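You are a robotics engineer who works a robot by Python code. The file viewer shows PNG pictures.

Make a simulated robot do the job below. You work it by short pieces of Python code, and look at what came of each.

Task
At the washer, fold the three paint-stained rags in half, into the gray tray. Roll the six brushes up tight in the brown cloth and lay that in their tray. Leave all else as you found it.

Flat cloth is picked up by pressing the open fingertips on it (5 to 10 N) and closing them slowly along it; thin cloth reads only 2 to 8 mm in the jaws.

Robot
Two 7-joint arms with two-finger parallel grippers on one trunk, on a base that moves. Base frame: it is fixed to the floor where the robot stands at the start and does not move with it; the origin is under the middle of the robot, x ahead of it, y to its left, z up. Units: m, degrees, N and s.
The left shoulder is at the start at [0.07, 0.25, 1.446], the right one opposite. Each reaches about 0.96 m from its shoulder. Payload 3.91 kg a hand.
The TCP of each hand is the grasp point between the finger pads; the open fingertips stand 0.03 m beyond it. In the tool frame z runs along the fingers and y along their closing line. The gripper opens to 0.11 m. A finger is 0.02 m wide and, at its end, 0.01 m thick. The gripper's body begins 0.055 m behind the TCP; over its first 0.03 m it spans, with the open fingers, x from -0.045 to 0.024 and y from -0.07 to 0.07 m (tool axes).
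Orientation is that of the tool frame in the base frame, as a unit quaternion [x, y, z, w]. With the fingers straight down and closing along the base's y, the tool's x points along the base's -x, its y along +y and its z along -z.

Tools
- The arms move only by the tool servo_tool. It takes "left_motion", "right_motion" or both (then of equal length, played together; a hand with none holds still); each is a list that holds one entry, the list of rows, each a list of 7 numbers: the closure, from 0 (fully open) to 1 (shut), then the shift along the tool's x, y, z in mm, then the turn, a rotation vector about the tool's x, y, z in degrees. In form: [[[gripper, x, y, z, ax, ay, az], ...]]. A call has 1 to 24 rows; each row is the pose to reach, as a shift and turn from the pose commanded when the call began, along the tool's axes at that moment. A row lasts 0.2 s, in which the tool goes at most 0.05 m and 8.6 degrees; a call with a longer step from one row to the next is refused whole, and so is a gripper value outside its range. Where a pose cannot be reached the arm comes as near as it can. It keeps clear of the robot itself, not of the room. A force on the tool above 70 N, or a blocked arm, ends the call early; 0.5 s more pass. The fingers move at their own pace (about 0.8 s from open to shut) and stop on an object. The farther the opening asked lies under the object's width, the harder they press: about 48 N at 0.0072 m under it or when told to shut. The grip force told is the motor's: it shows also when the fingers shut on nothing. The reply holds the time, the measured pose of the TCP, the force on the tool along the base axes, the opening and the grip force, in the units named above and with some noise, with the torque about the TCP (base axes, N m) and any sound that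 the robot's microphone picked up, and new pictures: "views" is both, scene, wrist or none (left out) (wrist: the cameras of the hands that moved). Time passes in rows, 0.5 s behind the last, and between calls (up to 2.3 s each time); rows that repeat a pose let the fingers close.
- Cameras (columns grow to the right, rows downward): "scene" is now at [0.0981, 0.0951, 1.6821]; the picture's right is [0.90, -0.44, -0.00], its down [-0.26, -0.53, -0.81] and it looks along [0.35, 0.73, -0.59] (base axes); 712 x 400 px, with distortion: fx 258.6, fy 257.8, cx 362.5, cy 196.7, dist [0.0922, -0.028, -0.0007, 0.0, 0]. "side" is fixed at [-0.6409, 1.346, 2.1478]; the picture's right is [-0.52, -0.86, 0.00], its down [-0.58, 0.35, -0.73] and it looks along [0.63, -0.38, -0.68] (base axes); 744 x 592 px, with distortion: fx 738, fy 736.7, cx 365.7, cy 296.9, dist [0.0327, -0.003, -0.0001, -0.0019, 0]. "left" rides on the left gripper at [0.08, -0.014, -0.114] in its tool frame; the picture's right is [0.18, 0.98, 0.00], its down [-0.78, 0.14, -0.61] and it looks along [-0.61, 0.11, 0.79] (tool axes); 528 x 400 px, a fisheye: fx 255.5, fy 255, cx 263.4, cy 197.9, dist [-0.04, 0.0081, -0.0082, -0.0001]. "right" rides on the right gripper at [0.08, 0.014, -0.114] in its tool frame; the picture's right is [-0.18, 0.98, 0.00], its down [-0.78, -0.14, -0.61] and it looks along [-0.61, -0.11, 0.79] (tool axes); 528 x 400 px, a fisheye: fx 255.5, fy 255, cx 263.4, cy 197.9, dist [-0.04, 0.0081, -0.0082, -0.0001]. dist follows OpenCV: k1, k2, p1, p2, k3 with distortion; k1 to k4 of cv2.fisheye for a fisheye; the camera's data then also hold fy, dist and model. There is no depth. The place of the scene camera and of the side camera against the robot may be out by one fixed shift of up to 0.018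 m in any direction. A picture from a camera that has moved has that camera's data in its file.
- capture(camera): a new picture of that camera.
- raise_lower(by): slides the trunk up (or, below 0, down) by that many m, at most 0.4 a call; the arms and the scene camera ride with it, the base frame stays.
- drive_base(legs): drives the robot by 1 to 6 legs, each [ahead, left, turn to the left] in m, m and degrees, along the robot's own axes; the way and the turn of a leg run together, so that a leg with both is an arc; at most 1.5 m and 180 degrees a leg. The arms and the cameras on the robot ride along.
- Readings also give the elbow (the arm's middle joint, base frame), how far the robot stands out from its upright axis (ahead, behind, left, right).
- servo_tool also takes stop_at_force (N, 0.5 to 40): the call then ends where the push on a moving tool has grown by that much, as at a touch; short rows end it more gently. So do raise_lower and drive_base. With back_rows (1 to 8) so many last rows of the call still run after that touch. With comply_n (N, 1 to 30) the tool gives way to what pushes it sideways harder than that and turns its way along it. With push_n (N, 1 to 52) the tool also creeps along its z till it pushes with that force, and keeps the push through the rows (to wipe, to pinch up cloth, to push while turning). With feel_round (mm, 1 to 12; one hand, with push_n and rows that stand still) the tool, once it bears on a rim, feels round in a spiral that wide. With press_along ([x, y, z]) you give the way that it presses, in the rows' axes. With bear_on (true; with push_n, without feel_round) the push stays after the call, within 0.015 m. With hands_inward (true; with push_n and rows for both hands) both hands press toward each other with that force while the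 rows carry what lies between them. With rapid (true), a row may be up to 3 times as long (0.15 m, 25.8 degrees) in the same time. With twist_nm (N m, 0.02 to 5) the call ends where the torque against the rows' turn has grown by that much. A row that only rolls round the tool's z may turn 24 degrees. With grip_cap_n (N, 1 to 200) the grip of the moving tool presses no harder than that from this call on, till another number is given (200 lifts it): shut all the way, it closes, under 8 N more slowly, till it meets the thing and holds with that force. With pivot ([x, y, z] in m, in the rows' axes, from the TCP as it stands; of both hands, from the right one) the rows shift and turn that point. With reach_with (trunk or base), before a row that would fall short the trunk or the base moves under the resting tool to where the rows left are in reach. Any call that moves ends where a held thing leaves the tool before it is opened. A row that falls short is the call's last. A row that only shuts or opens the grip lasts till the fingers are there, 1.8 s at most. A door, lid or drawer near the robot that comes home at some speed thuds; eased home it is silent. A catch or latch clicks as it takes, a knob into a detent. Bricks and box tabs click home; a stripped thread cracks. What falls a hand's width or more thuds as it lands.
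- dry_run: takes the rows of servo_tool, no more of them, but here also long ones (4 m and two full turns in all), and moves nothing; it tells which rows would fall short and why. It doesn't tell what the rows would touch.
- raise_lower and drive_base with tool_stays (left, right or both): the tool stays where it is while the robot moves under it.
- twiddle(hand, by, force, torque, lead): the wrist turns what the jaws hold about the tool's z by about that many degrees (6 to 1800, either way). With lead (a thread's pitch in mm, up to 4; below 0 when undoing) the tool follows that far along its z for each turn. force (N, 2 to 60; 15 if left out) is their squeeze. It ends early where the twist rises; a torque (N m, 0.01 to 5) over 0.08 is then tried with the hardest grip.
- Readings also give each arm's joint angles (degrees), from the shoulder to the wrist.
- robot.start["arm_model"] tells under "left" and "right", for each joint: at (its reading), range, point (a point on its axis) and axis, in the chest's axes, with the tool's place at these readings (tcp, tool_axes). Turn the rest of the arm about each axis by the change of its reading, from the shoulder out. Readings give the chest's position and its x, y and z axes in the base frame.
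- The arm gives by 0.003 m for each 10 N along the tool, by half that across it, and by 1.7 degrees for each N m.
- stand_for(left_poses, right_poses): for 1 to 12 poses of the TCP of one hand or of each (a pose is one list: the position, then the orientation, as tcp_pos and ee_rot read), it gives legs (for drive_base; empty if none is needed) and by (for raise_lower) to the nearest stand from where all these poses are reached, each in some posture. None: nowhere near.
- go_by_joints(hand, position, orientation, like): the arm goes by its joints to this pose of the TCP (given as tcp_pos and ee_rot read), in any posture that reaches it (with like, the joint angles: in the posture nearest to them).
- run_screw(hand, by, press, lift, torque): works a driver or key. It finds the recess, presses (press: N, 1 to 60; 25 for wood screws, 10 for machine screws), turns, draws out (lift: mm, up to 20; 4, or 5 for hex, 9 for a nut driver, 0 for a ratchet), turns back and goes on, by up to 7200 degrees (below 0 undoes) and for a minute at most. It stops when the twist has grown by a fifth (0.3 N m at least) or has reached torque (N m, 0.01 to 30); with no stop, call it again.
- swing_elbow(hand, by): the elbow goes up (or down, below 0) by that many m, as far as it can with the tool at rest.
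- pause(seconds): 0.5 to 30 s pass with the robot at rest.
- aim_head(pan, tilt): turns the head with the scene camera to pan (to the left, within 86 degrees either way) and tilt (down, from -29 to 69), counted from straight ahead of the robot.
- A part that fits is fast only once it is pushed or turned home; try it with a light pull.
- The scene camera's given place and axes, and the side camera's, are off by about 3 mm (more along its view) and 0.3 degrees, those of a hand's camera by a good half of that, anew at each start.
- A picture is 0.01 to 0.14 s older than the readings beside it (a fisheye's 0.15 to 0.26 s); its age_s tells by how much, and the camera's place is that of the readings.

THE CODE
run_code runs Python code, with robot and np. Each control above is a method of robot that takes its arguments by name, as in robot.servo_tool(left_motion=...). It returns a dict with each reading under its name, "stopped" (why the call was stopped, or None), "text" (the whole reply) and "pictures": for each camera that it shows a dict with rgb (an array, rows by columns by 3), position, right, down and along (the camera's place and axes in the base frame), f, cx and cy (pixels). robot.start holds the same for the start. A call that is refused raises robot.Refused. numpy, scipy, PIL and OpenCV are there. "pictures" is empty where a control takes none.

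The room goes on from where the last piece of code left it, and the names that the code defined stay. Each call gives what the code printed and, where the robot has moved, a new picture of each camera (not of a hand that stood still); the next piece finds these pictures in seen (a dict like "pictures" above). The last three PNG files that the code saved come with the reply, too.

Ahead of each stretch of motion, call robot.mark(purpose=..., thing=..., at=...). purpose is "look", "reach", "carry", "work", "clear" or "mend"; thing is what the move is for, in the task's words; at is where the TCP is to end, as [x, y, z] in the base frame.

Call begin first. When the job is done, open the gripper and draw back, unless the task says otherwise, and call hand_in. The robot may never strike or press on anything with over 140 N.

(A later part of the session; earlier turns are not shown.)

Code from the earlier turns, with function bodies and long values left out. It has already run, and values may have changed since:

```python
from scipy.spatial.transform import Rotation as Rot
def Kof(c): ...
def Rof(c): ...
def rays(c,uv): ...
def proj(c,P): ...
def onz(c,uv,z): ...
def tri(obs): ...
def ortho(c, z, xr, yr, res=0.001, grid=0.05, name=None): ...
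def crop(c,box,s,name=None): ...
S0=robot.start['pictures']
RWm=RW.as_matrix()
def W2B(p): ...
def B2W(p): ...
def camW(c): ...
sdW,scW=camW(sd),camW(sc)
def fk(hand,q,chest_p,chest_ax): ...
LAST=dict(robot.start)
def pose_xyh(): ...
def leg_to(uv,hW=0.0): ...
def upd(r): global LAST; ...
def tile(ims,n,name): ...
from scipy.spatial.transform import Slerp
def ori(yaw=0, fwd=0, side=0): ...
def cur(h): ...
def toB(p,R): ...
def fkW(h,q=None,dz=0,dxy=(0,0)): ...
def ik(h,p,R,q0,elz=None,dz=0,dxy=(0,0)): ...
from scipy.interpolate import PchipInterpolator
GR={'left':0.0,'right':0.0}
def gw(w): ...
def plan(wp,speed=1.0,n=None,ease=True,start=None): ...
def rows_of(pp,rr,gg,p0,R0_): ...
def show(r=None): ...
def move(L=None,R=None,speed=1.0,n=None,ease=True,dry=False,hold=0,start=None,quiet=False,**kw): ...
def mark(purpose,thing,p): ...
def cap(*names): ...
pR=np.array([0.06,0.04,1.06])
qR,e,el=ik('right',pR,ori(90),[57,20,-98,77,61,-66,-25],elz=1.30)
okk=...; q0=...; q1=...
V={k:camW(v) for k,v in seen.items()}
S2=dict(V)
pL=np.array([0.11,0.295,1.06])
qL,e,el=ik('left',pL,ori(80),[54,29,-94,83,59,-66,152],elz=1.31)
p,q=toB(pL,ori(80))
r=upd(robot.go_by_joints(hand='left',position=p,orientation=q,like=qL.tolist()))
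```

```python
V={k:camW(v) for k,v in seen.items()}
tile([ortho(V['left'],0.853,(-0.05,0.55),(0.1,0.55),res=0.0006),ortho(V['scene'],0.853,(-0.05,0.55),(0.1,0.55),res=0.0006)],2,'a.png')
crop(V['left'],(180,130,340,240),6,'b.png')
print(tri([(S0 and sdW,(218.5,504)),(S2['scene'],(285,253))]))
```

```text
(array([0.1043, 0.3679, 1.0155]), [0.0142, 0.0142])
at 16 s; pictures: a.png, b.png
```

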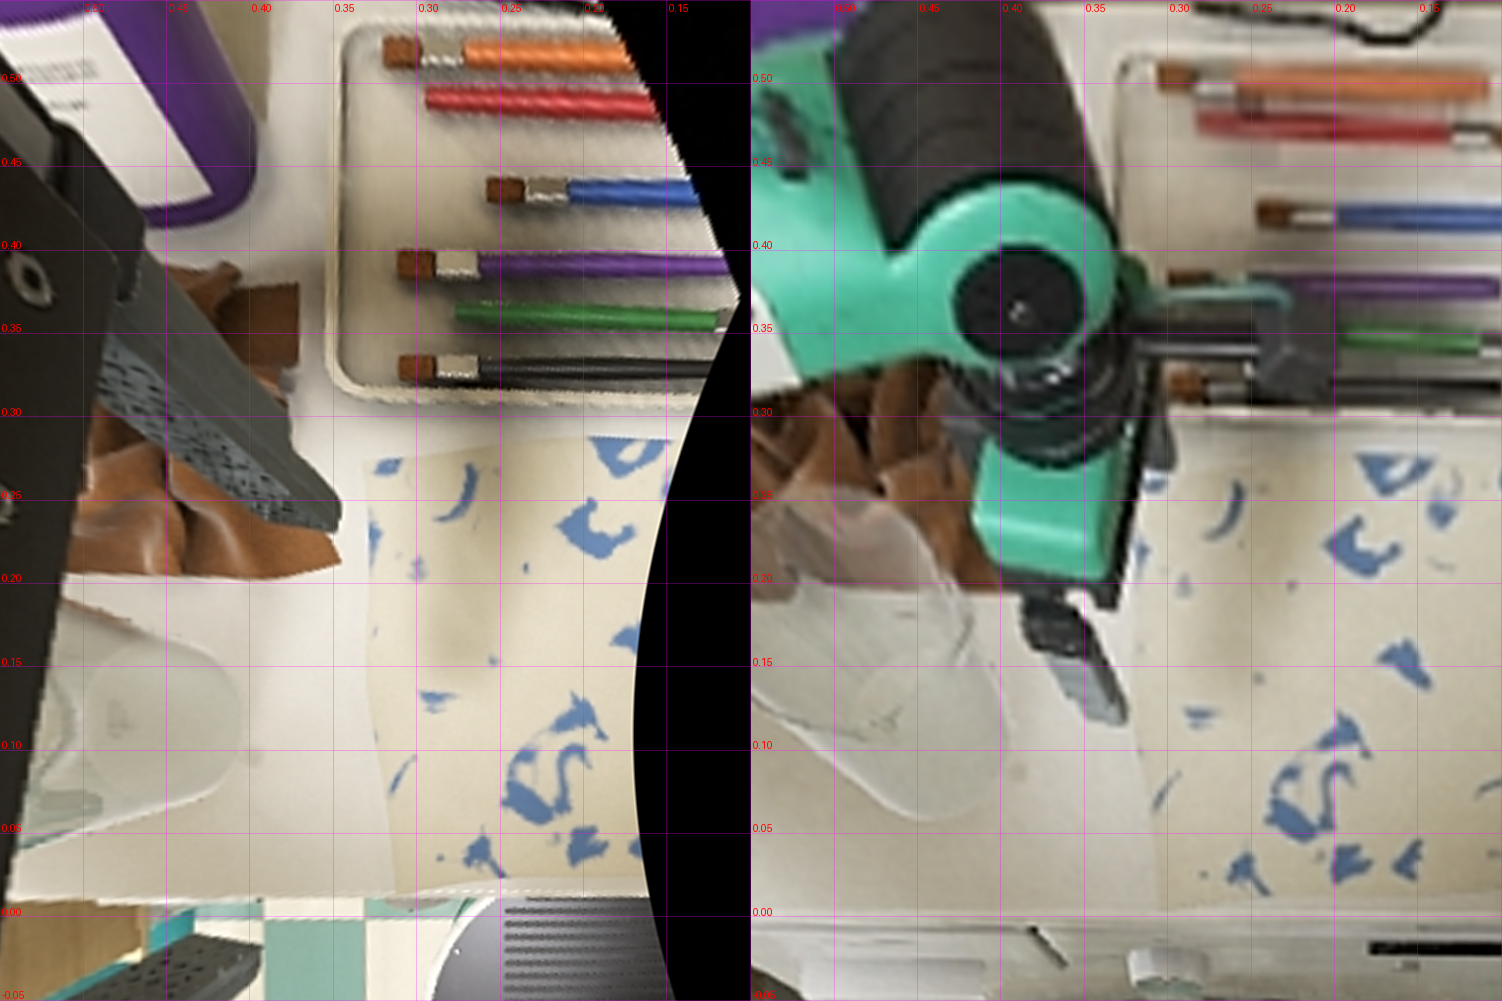

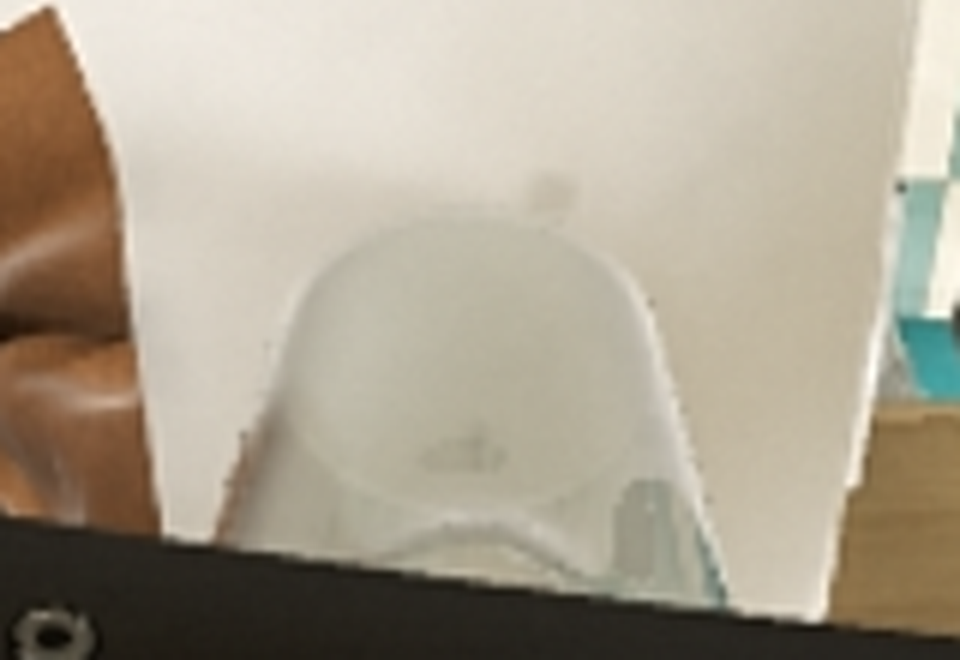

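```python
mark('reach','white paint-stained rag',(0.145,0.303,0.885))
r=move(L=[((0.143,0.300,0.96),ori(90),gw(0.05)),((0.145,0.303,0.897),ori(90),gw(0.05))],R=[((0.145,0.078,0.96),ori(90),gw(0.05)),((0.152,0.082,0.897),ori(90),gw(0.05))])
def still(hands,gs,**kw):
    r=upd(robot.servo_tool(**{h+'_motion':[[[float(g),0,0,0,0,0,0] for g in (gs[h] if isinstance(gs,dict) else gs)]] for h in hands},**kw))
    for h in hands: GR[h]=float((gs[h] if isinstance(gs,dict) else gs)[-1])
    show(r); return r
r=still(['left','right'],[gw(0.05)]*7,push_n=7)
```

```text
L [0.1448 0.3036 0.8967] z [ 0.01 -0.   -1.  ] y [-1.    0.   -0.01] F [ 0.1 -0.2 -0.1] w 0.0499 gf 0.0 q [ 52  31 -90  86  57 -69 151] el [-0.04  0.59  1.23]
R [0.1517 0.0822 0.8964] z [-0. -0. -1.] y [-1. -0.  0.] F [ 0.1 -0.1  0. ] w 0.0499 gf 0.1 q [ 54  21 -92  79  59 -70 -26] el [-0.02 -0.22  1.22]
t 18.3 chest z 1.4452 stopped None ["left joints allow a turn about the tool's z of: [330.0, -70.0]", "right joints allow a turn about the tool's z of: [240.0, -150.0]"]
L [0.1458 0.3035 0.8841] z [ 0.  0. -1.] y [-1.  0. -0.] F [-0.7  0.8  6.8] w 0.0499 gf 0.5 q [ 51  30 -90  83  57 -68 150] el [-0.04  0.59  1.22]
R [0.1507 0.0825 0.8785] z [-0. -0. -1.] y [-1.   -0.01  0.  ] F [ 0.5 -0.6  2.9] w 0.0499 gf 0.0 q [ 53  20 -93  76  58 -69 -27] el [-0.02 -0.21  1.22]
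t 20.1 chest z 1.4452 stopped None ["left joints allow a turn about the tool's z of: [330.0, -70.0]", "right joints allow a turn about the tool's z of: [240.0, -150.0]"]
at 20 s; pictures: scene, right, left, side
```

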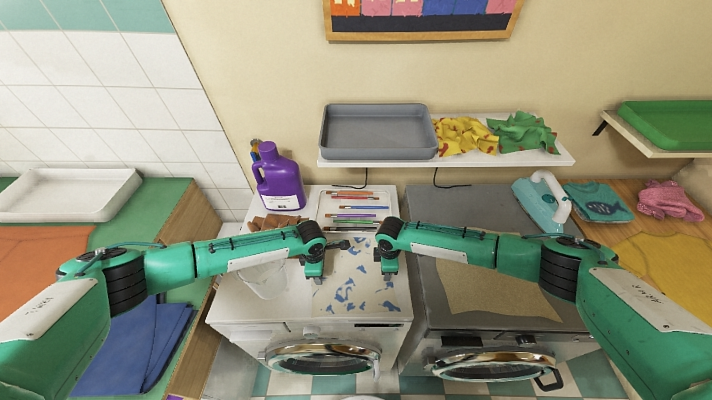

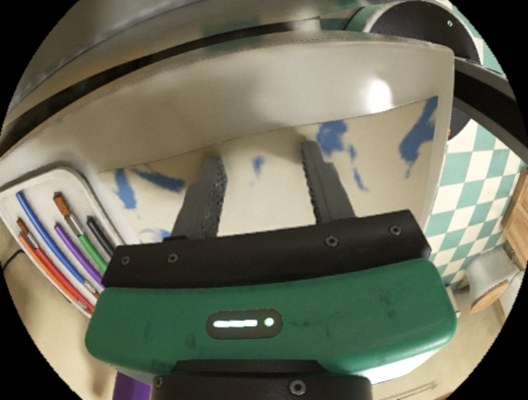

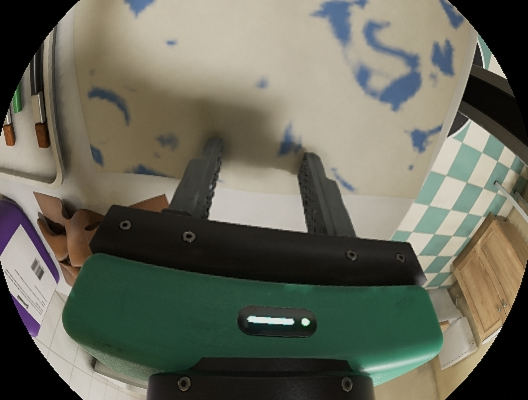

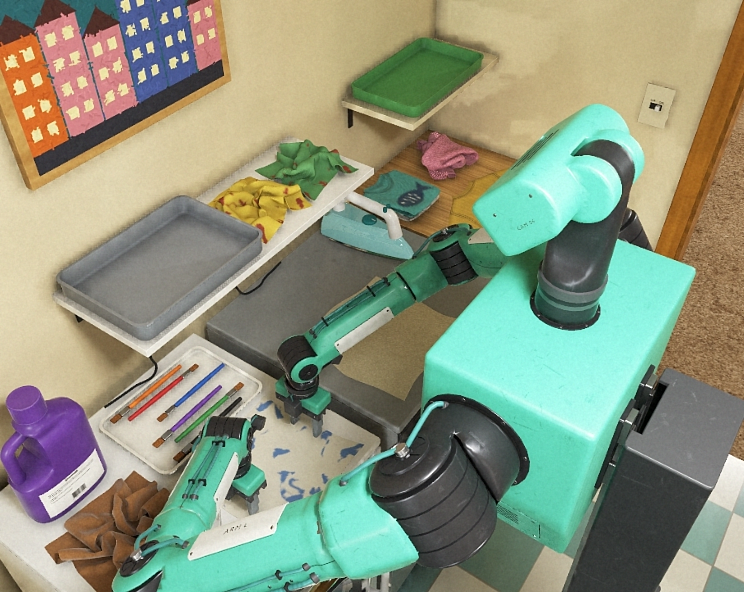

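```python
mark('work','white paint-stained rag',(0.145,0.303,0.885))
gs=[gw(0.05)]*3+list(np.linspace(gw(0.05),1,10)[1:])+[1,1]
r=still(['left','right'],gs,push_n=7)
```

```text
L [0.146 0.303 0.884] z [ 0.  0. -1.] y [-1.   -0.01 -0.  ] F [-1.1  1.   8.6] w 0.0 gf 35.9 q [ 51  30 -90  83  57 -68 150] el [-0.04  0.59  1.22]
R [0.1521 0.0823 0.8784] z [ 0.  0. -1.] y [-1.   -0.01 -0.  ] F [1.5 0.7 5.7] w 0.0 gf 37.4 q [ 53  20 -92  76  58 -68 -27] el [-0.02 -0.21  1.22]
t 23.3 chest z 1.4451 stopped None ["left joints allow a turn about the tool's z of: [330.0, -70.0]", "right joints allow a turn about the tool's z of: [240.0, -150.0]"]
at 23 s; pictures: scene, right, left, side
```

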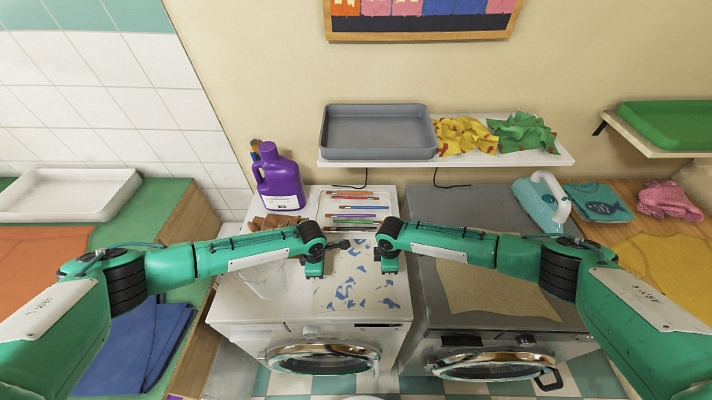

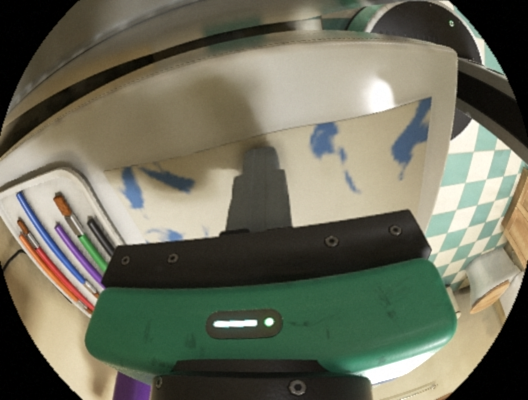

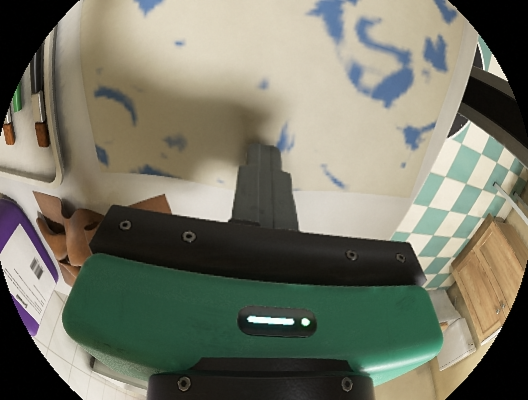

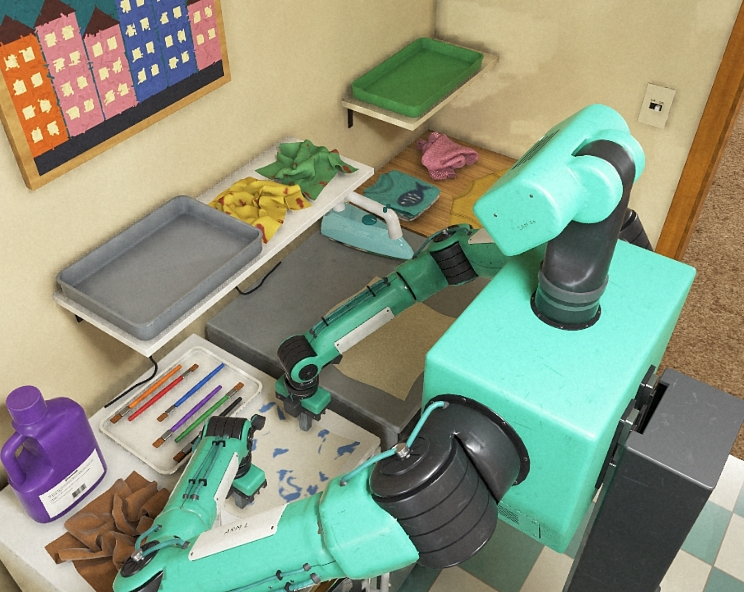

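```python
V={k:camW(v) for k,v in seen.items()}
tile([crop(V['left'],(180,80,360,220),4),crop(V['right'],(180,80,360,220),4)],2,'a.png')
mark('work','white paint-stained rag',(0.146,0.29,1.06))
r=move(L=[((0.146,0.303,0.96),ori(90)),((0.146,0.290,1.06),ori(90))],R=[((0.150,0.082,0.955),ori(90)),((0.148,0.068,1.055),ori(90))],speed=0.6)
```

```text
L [0.145  0.3036 0.9285] z [ 0. -0. -1.] y [-1.  0. -0.] F [ 0.4  0.1 -0.4] w 0.0 gf 35.6 q [ 53  33 -88  90  58 -73 152] el [-0.04  0.6   1.24]
R [0.1502 0.0821 0.9234] z [-0. -0. -1.] y [-1. -0.  0.] F [ 0.1  0.3 -0.2] w 0.0 gf 37.2 q [ 56  22 -91  83  59 -73 -25] el [-0.02 -0.23  1.23]
t 24.1 chest z 1.4449 stopped stopped in row 3 (left hand): the held thing left the tool; the commanded pose is now the measured one ["left joints allow a turn about the tool's z of: [330.0, -70.0]", "right joints allow a turn about the tool's z of: [240.0, -150.0]", 'stopped in row 3 (left hand): the held thing left the tool; the commanded pose is now the measured one']
at 24 s; pictures: scene, right, left, side, a.png
```

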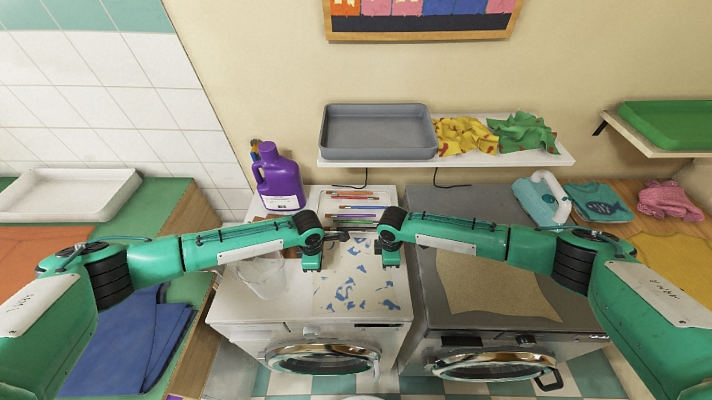

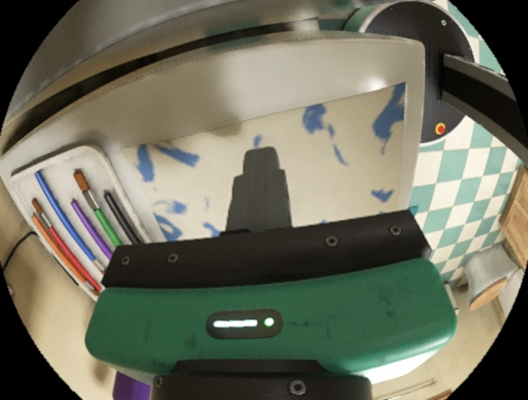

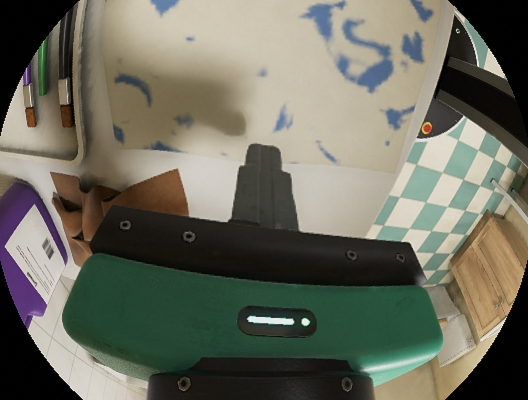

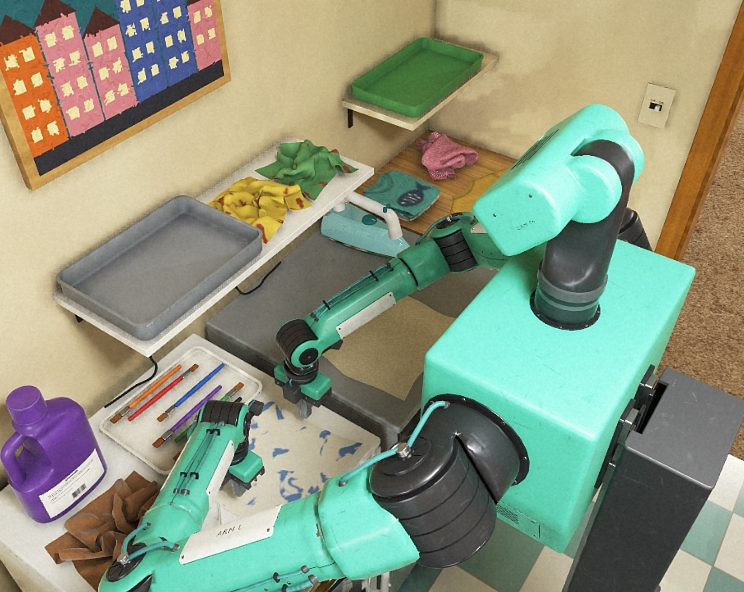

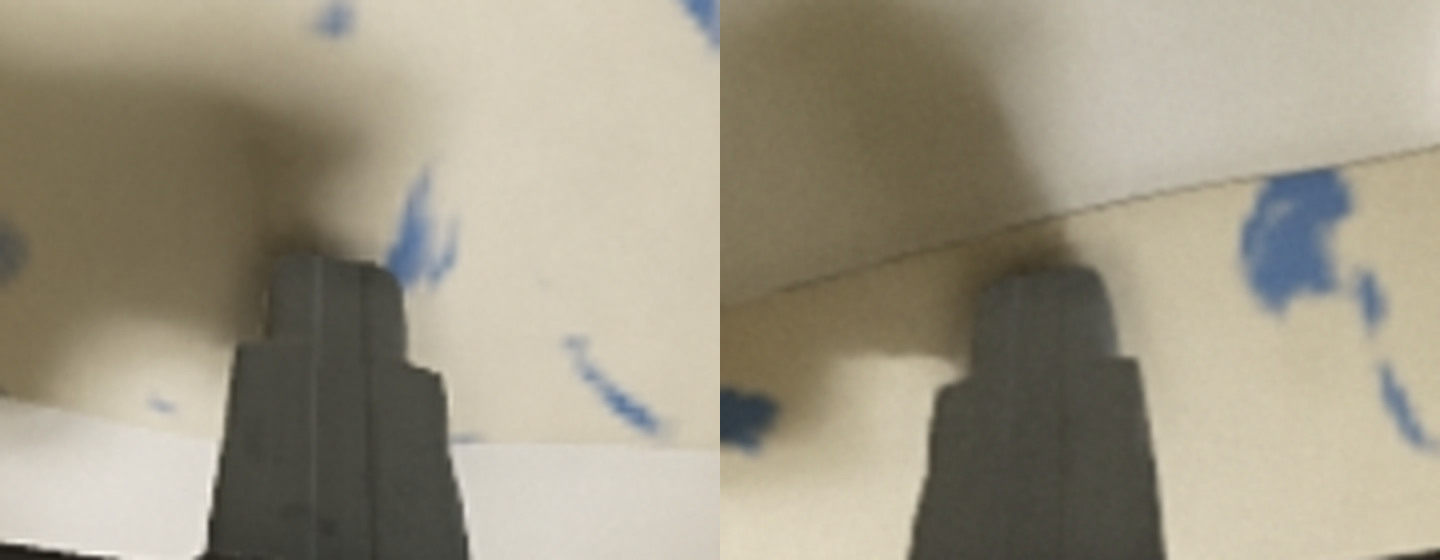

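```python
Vc=V; V={k:camW(v) for k,v in seen.items()}
tile([ortho(Vc['right'],0.849,(-0.02,0.32),(0.02,0.2),res=0.0005,grid=0.02),ortho(V['right'],0.849,(-0.02,0.32),(0.02,0.2),res=0.0005,grid=0.02),
      ortho(Vc['left'],0.855,(-0.02,0.32),(0.18,0.36),res=0.0005,grid=0.02),ortho(V['left'],0.855,(-0.02,0.32),(0.18,0.36),res=0.0005,grid=0.02)],4,'a.png')
tile([crop(Vc['side'],(200,380,390,550),4),crop(V['side'],(200,380,390,550),4)],2,'b.png')
```

```text
at 24 s; pictures: a.png, b.png
```

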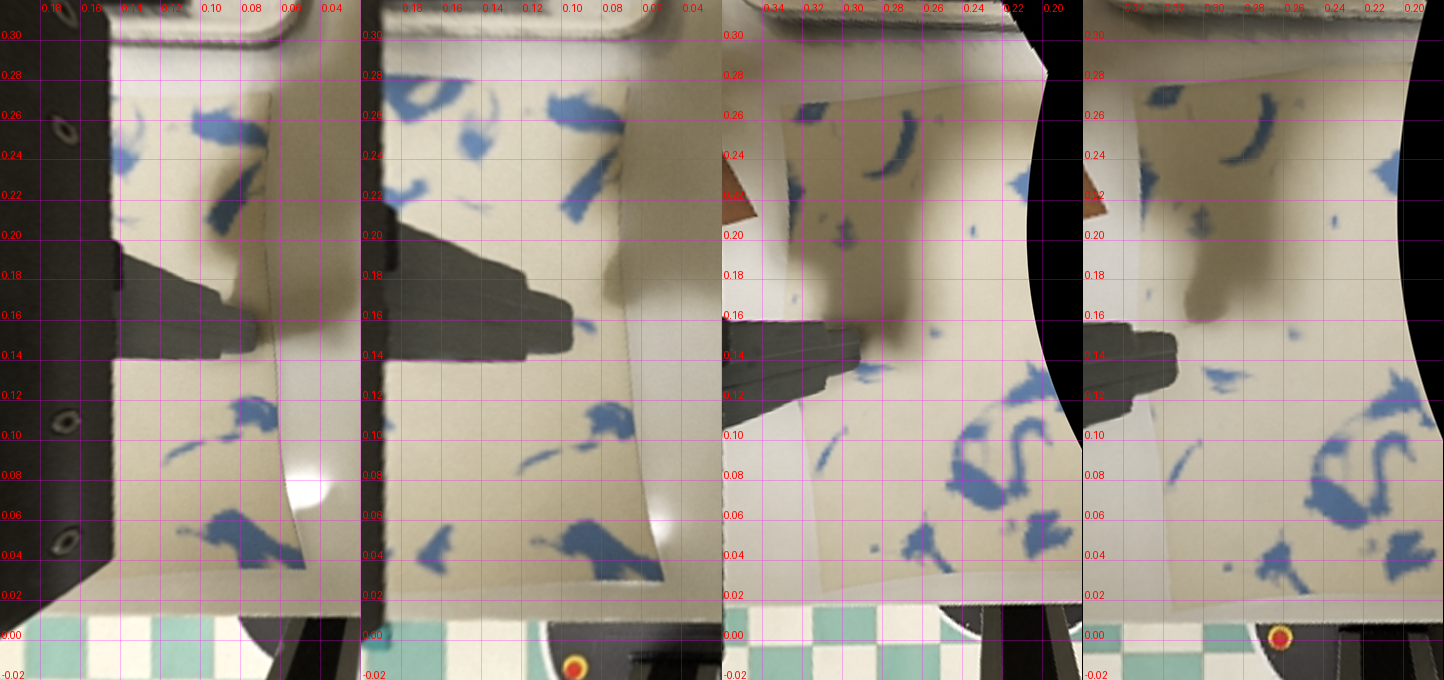

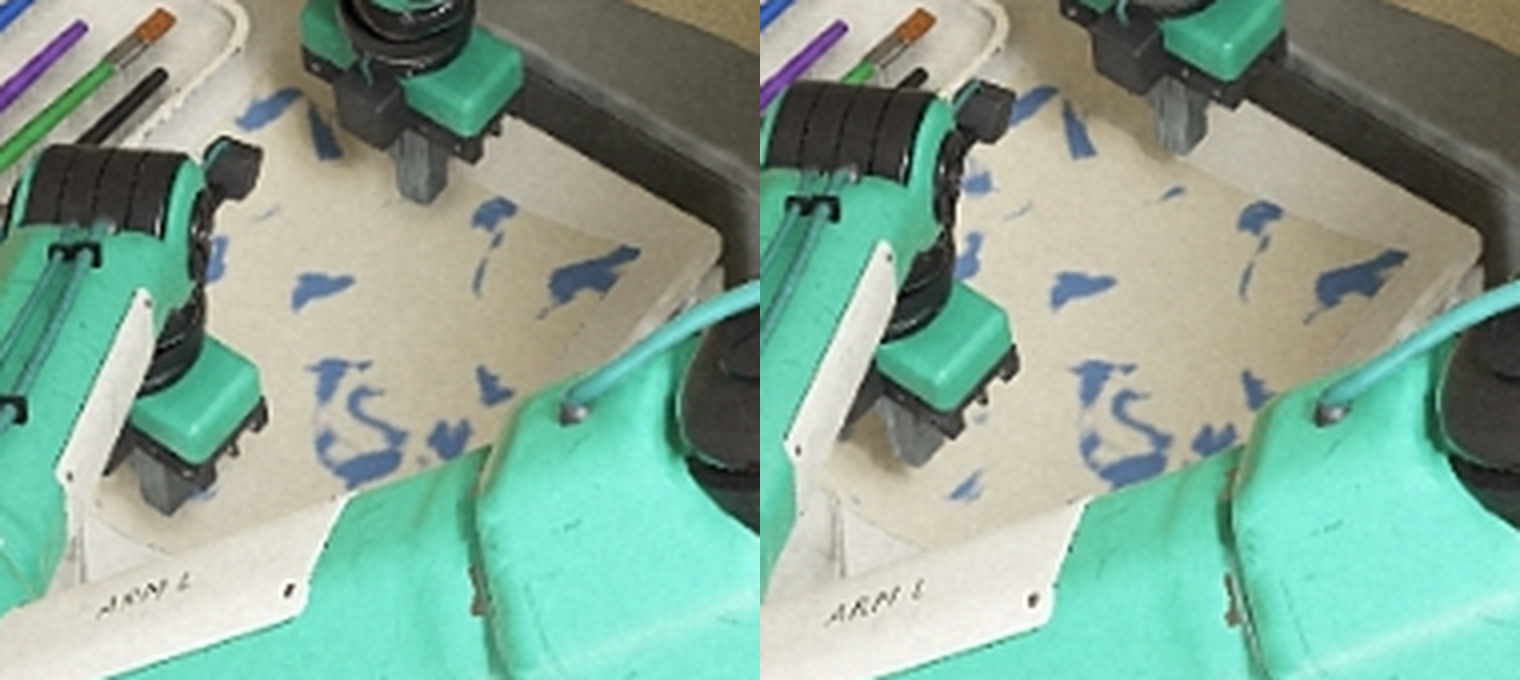

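```python
mark('mend','white paint-stained rag',(0.146,0.305,0.885))
r=move(L=[((0.146,0.305,0.900),ori(90),gw(0.08)),((0.146,0.305,0.888),ori(90),gw(0.10))],R=[((0.153,0.085,0.895),ori(90),gw(0.08)),((0.153,0.085,0.882),ori(90),gw(0.10))],n=5,quiet=True)
gs=[gw(0.10)]*6+list(np.linspace(gw(0.10),gw(0.045),17)[1:])
r=still(['left','right'],gs,push_n=9)
```

```text
L [0.1466 0.3045 0.8839] z [ 0.  0. -1.] y [-1.  0. -0.] F [ 0.3 -1.6  8.4] w 0.0444 gf 0.5 q [ 50  30 -88  83  56 -69 149] el [-0.05  0.59  1.22]
R [0.1538 0.0858 0.8783] z [-0.  0. -1.] y [-1.  0.  0.] F [-0.2 -0.1  8.9] w 0.0441 gf 0.8 q [ 52  19 -91  76  58 -69 -28] el [-0.02 -0.21  1.21]
t 30.4 chest z 1.4451 stopped None ["left joints allow a turn about the tool's z of: [330.0, -70.0]", "right joints allow a turn about the tool's z of: [240.0, -150.0]"]
at 30 s; pictures: scene, right, left, side
```

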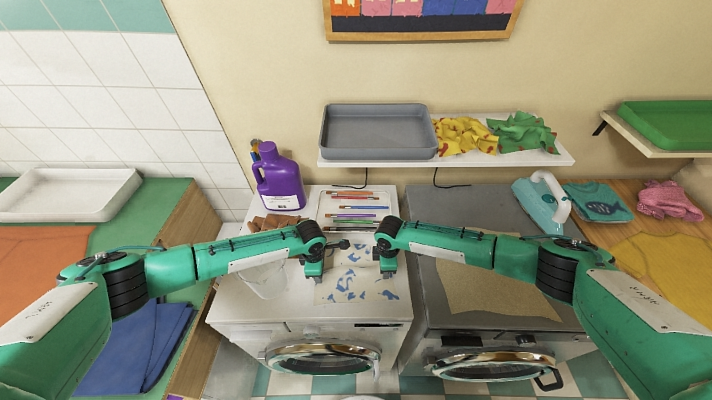

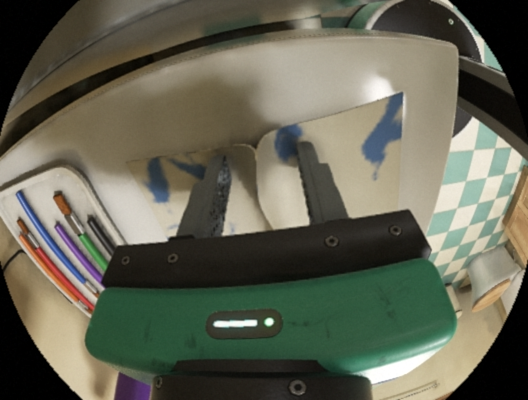

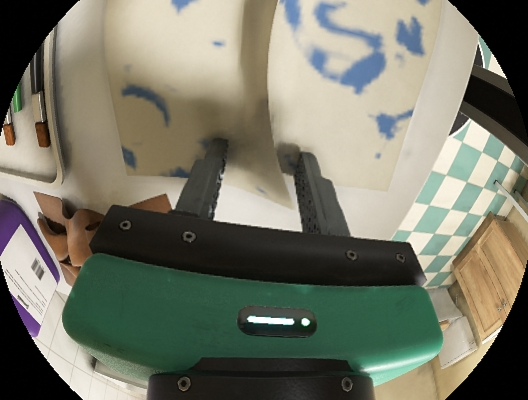

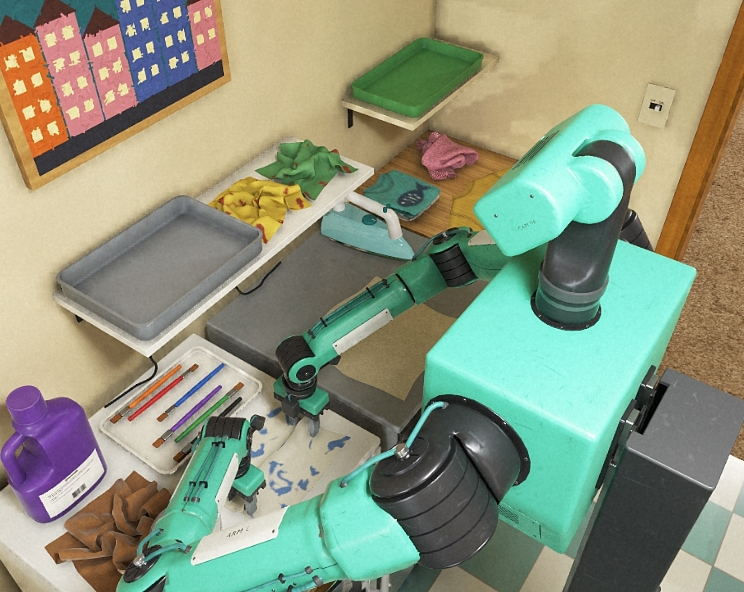

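```python
mark('work','white paint-stained rag',(0.146,0.29,1.04))
gs=list(np.linspace(gw(0.045),1,10)[1:])+[1]
r=still(['left','right'],gs,push_n=6)
V={k:v for k,v in cap('left','right').items()}
tile([crop(V['left'],(130,60,410,240),2.6),crop(V['right'],(130,60,410,240),2.6)],2,'a.png')
if LAST['left_grip_width']>0.0008 and LAST['right_grip_width']>0.0008:
    r=move(L=[((0.146,0.304,0.95),ori(90)),((0.146,0.290,1.04),ori(90))],R=[((0.150,0.085,0.945),ori(90)),((0.148,0.070,1.035),ori(90))],speed=0.6)
```

```text
L [0.1468 0.3042 0.8842] z [ 0. -0. -1.] y [-1.  0. -0.] F [-0.6 -1.8  6.4] w 0.0026 gf 48.0 q [ 50  30 -87  83  56 -69 149] el [-0.05  0.59  1.22]
R [0.1538 0.0859 0.8788] z [ 0.    0.01 -1.  ] y [-1. -0. -0.] F [-0.7  1.   6.1] w 0.0046 gf 4.9 q [ 52  20 -91  76  57 -69 -28] el [-0.02 -0.21  1.21]
t 37.5 chest z 1.4451 stopped None ["left joints allow a turn about the tool's z of: [330.0, -70.0]", "right joints allow a turn about the tool's z of: [240.0, -150.0]"]
L [0.1455 0.2907 1.0375] z [ 0. -0. -1.] y [-1.  0. -0.] F [ 0.3 -1.  -0.6] w 0.0026 gf 48.2 q [ 59  35 -82 100  63 -85 156] el [-0.03  0.62  1.27]
R [0.1479 0.07   1.0333] z [-0. -0. -1.] y [-1. -0.  0.] F [-0.1  1.2  0. ] w 0.0026 gf 48.1 q [ 62  28 -86  96  64 -83 -21] el [-0.01 -0.26  1.28]
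t 39.5 chest z 1.445 stopped None ["left joints allow a turn about the tool's z of: [330.0, -20.0]", "right joints allow a turn about the tool's z of: [230.0, -150.0]"]
at 40 s; pictures: scene, right, left, side, a.png
```

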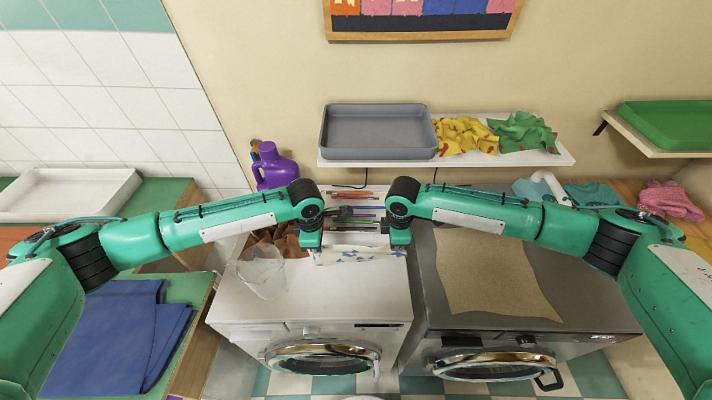

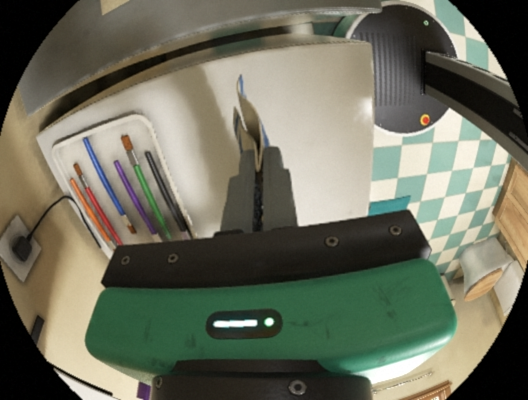

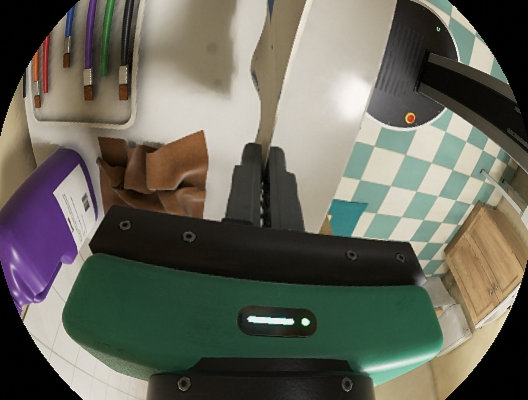

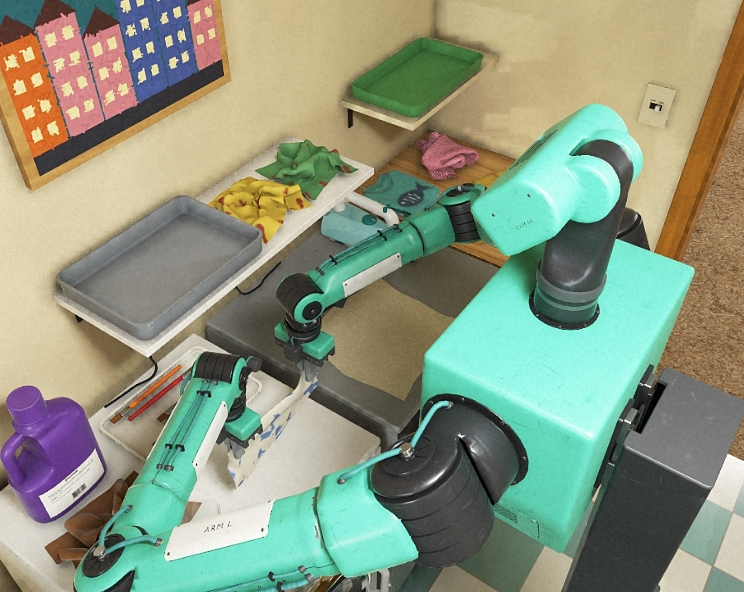

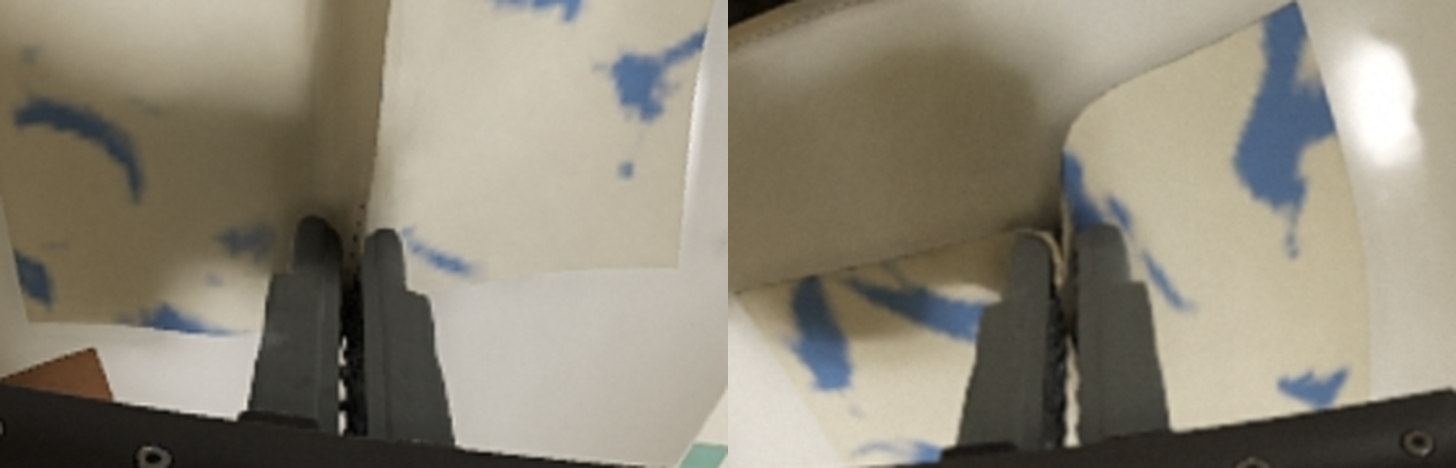

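```python
V={k:camW(v) for k,v in seen.items()}
tile([crop(V['side'],(210,350,340,500),5),crop(V['right'],(200,50,320,200),5)],2,'a.png')
def onu(c,uv,u):
    d=rays(c,uv); t=(u-c['position'][0])/d[:,0]
    return np.array(c['position'])+d*t[:,None]
print(onu(V['side'],[(235.5,490),(318,381)],0.147))
print(onu(V['scene'],[(315,266),(406,256)],0.147))
print(tri([(V['right'],(240,74)),(V['scene'],(406,256))]), tri([(V['right'],(237,108)),(V['scene'],(406,256))]))
def both(path,half=0.110,dzR=-0.004,dur=0.003,g=None):
    L=[((u,v+half,z),ori(90,f),g) for u,v,z,f in path]; R=[((u+dur,v-half,z+dzR),ori(90,f),g) for u,v,z,f in path]
    return dict(L=L,R=R)
move(**both([(0.17,0.16,1.25,10),(0.28,0.12,1.38,20),(0.45,0.11,1.38,25),(0.50,0.11,1.30,25),(0.42,0.11,1.235,20)]),dry=True)
```

```text
[[0.147  0.2847 0.8936]
 [0.147  0.0179 0.9599]]
[[0.147  0.306  0.8866]
 [0.147  0.0202 0.9459]]
(array([0.1576, 0.0202, 0.9317]), [0.0038, 0.0038]) (array([0.151 , 0.0324, 0.9648]), [0.0159, 0.0159])
21 rows: every row is in reach
at 40 s; pictures: scene, side, a.png
```

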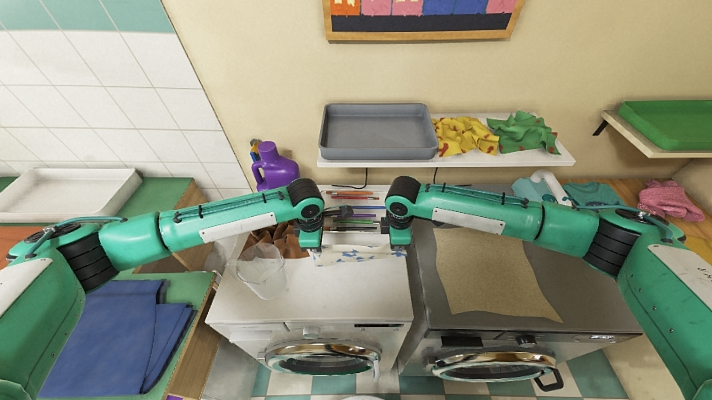

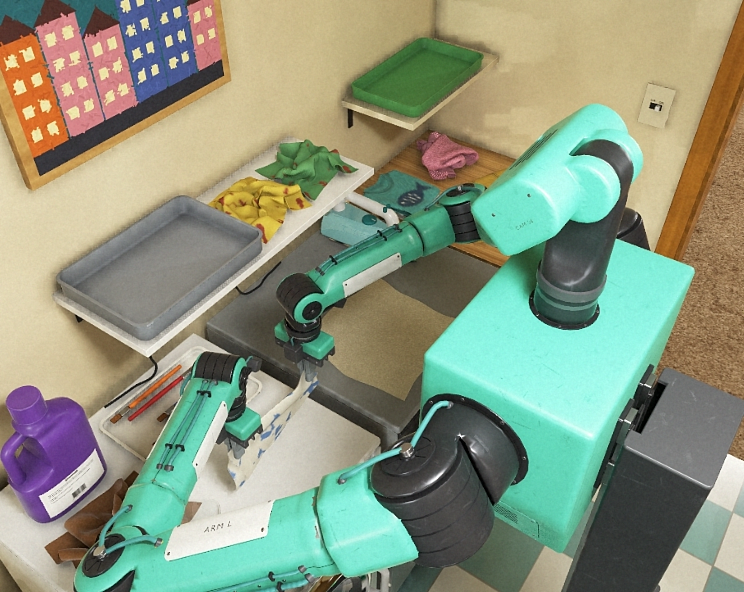

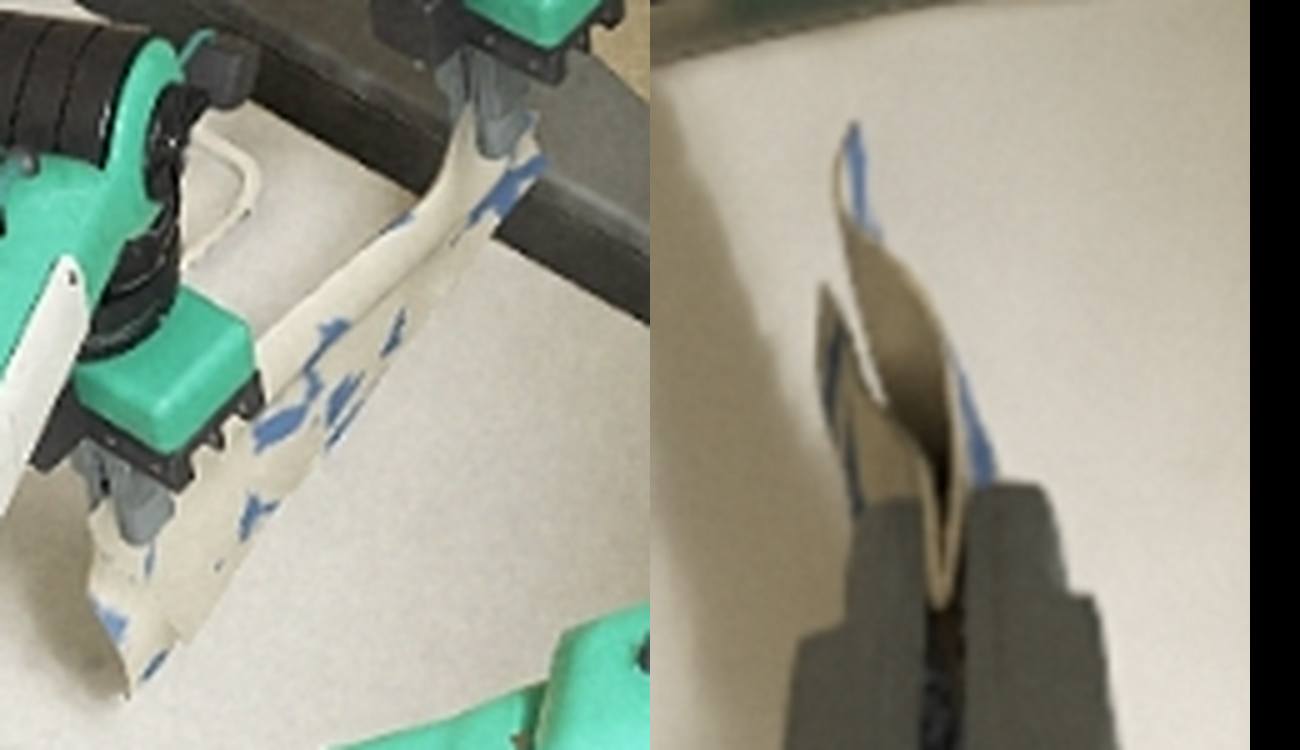

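```python
mark('carry','white paint-stained rag',(0.397,0.22,1.22))
r=move(**both([(0.17,0.16,1.25,10),(0.27,0.12,1.385,20),(0.42,0.108,1.39,28),(0.493,0.108,1.335,30)],half=0.113),speed=0.9)
```

```text
L [0.4943 0.2185 1.3353] z [ 0.49  0.   -0.87] y [-0.87 -0.   -0.49] F [ 0.9 -1.5 -0.8] w 0.0026 gf 48.5 q [ 90   3 -74  38  60 -75 125] el [0.08 0.41 1.45]
R [ 0.4958 -0.0055  1.3319] z [ 0.5  -0.   -0.87] y [-0.87 -0.   -0.5 ] F [ 0.4  2.3 -0.2] w 0.0026 gf 48.1 q [ 89  13 -74  45  63 -74 -59] el [ 0.07 -0.17  1.44]
t 44.2 chest z 1.4445 stopped None ["left joints allow a turn about the tool's z of: [290.0, -50.0]", "right joints allow a turn about the tool's z of: [240.0, -110.0]"]
at 44 s; pictures: scene, right, left, side
```

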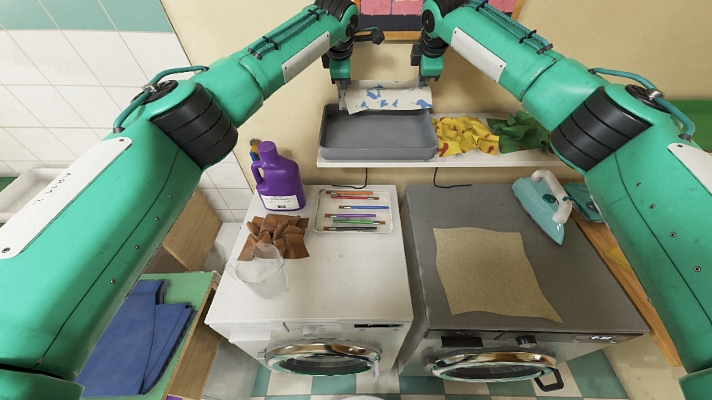

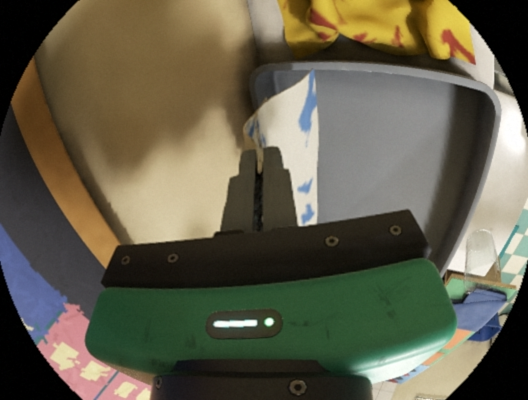

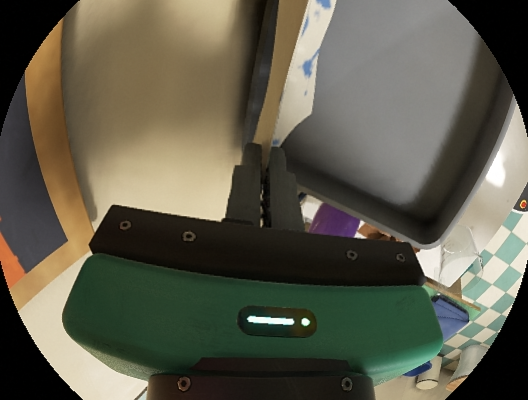

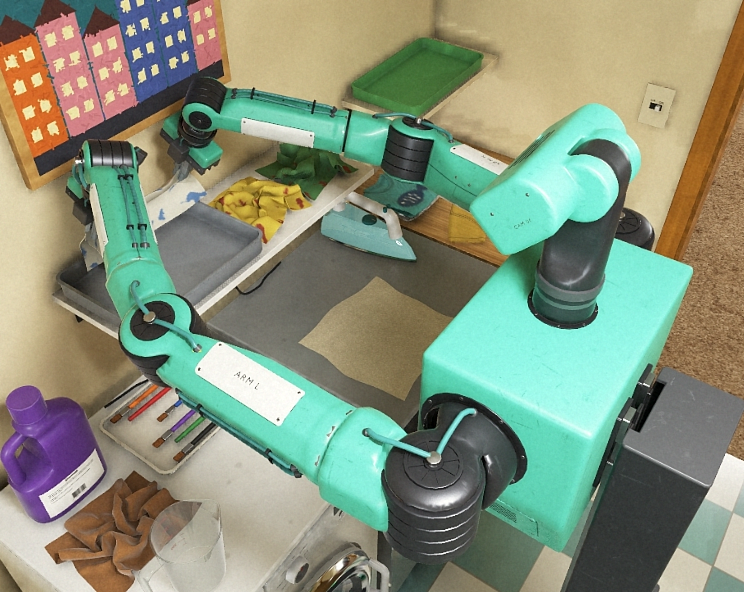

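```python
V={k:camW(v) for k,v in seen.items()}
print(tri([(V['right'],(314,69)),(V['scene'],(432,107)),(V['side'],(207,192))]))
print(onu(V['scene'],[(349,114),(432,107),(340,108)],0.52))
print(onz(V['right'],[(300,67),(400,72),(480,88),(500,110),(490,180)],1.225))
mark('carry','white paint-stained rag',(0.397,0.232,1.22))
r=move(**both([(0.485,0.122,1.305,30),(0.455,0.122,1.262,28),(0.42,0.122,1.232,23),(0.397,0.122,1.222,20)],half=0.113),speed=0.4)
```

```text
(array([ 0.4835, -0.0592,  1.2563]), [0.0071, 0.0064, 0.0056])
[[ 0.52    0.1928  1.2074]
 [ 0.52   -0.0712  1.2284]
 [ 0.52    0.2206  1.2282]]
[[ 0.5128 -0.0501  1.225 ]
 [ 0.4312 -0.0493  1.225 ]
 [ 0.3648 -0.049   1.225 ]
 [ 0.3436 -0.0364  1.225 ]
 [ 0.3374  0.027   1.225 ]]
L [0.3976 0.2354 1.2206] z [ 0.35 -0.   -0.94] y [-0.94  0.01 -0.35] F [ 0.8 -4.  -0.5] w 0.0026 gf 47.8 q [ 79  16 -76  65  60 -81 138] el [0.06 0.5  1.37]
R [0.4    0.0105 1.2174] z [ 0.35  0.   -0.94] y [-0.94  0.   -0.35] F [0.3 4.1 0.6] w 0.0026 gf 47.4 q [ 79  22 -77  67  63 -79 -46] el [ 0.04 -0.23  1.38]
t 47.0 chest z 1.4451 stopped None ["left joints allow a turn about the tool's z of: [310.0, -40.0]", "right joints allow a turn about the tool's z of: [260.0, -130.0]"]
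at 47 s; pictures: scene, right, left, side
```

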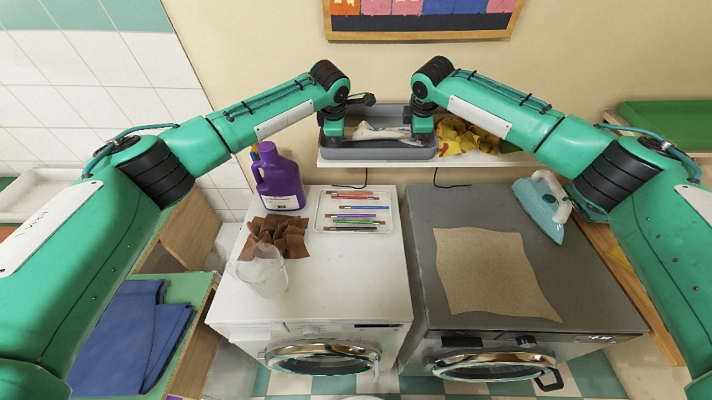

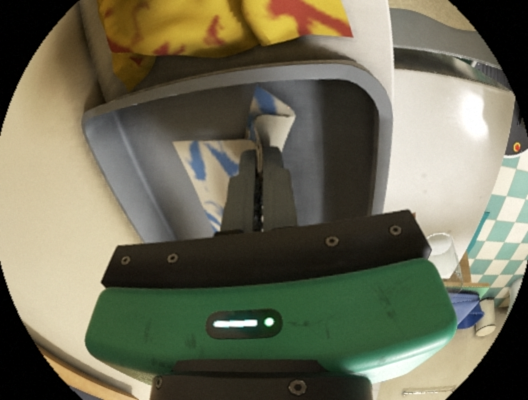

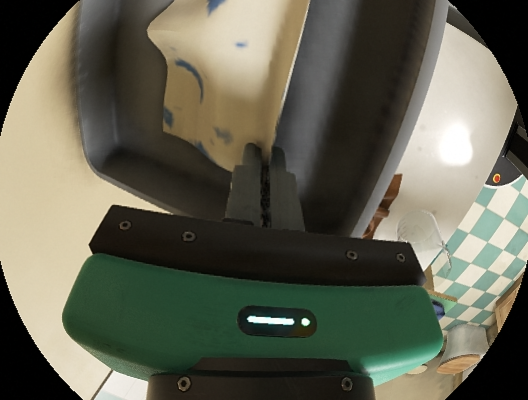

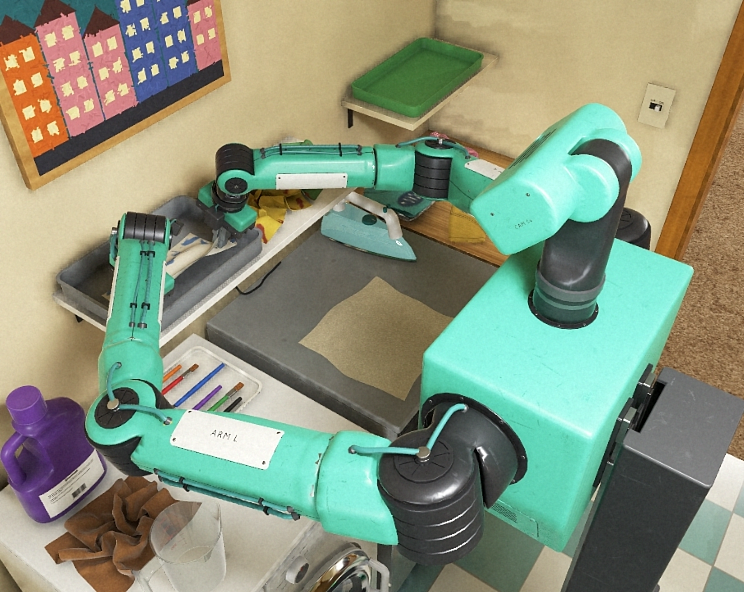

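```python
V={k:camW(v) for k,v in seen.items()}
tile([crop(V['scene'],(320,100,450,165),6),crop(V['side'],(120,190,260,310),5),crop(V['right'],(150,60,340,240),4),crop(V['left'],(120,0,330,190),3.7)],2,'a.png')
```

```text
at 47 s; pictures: a.png
```

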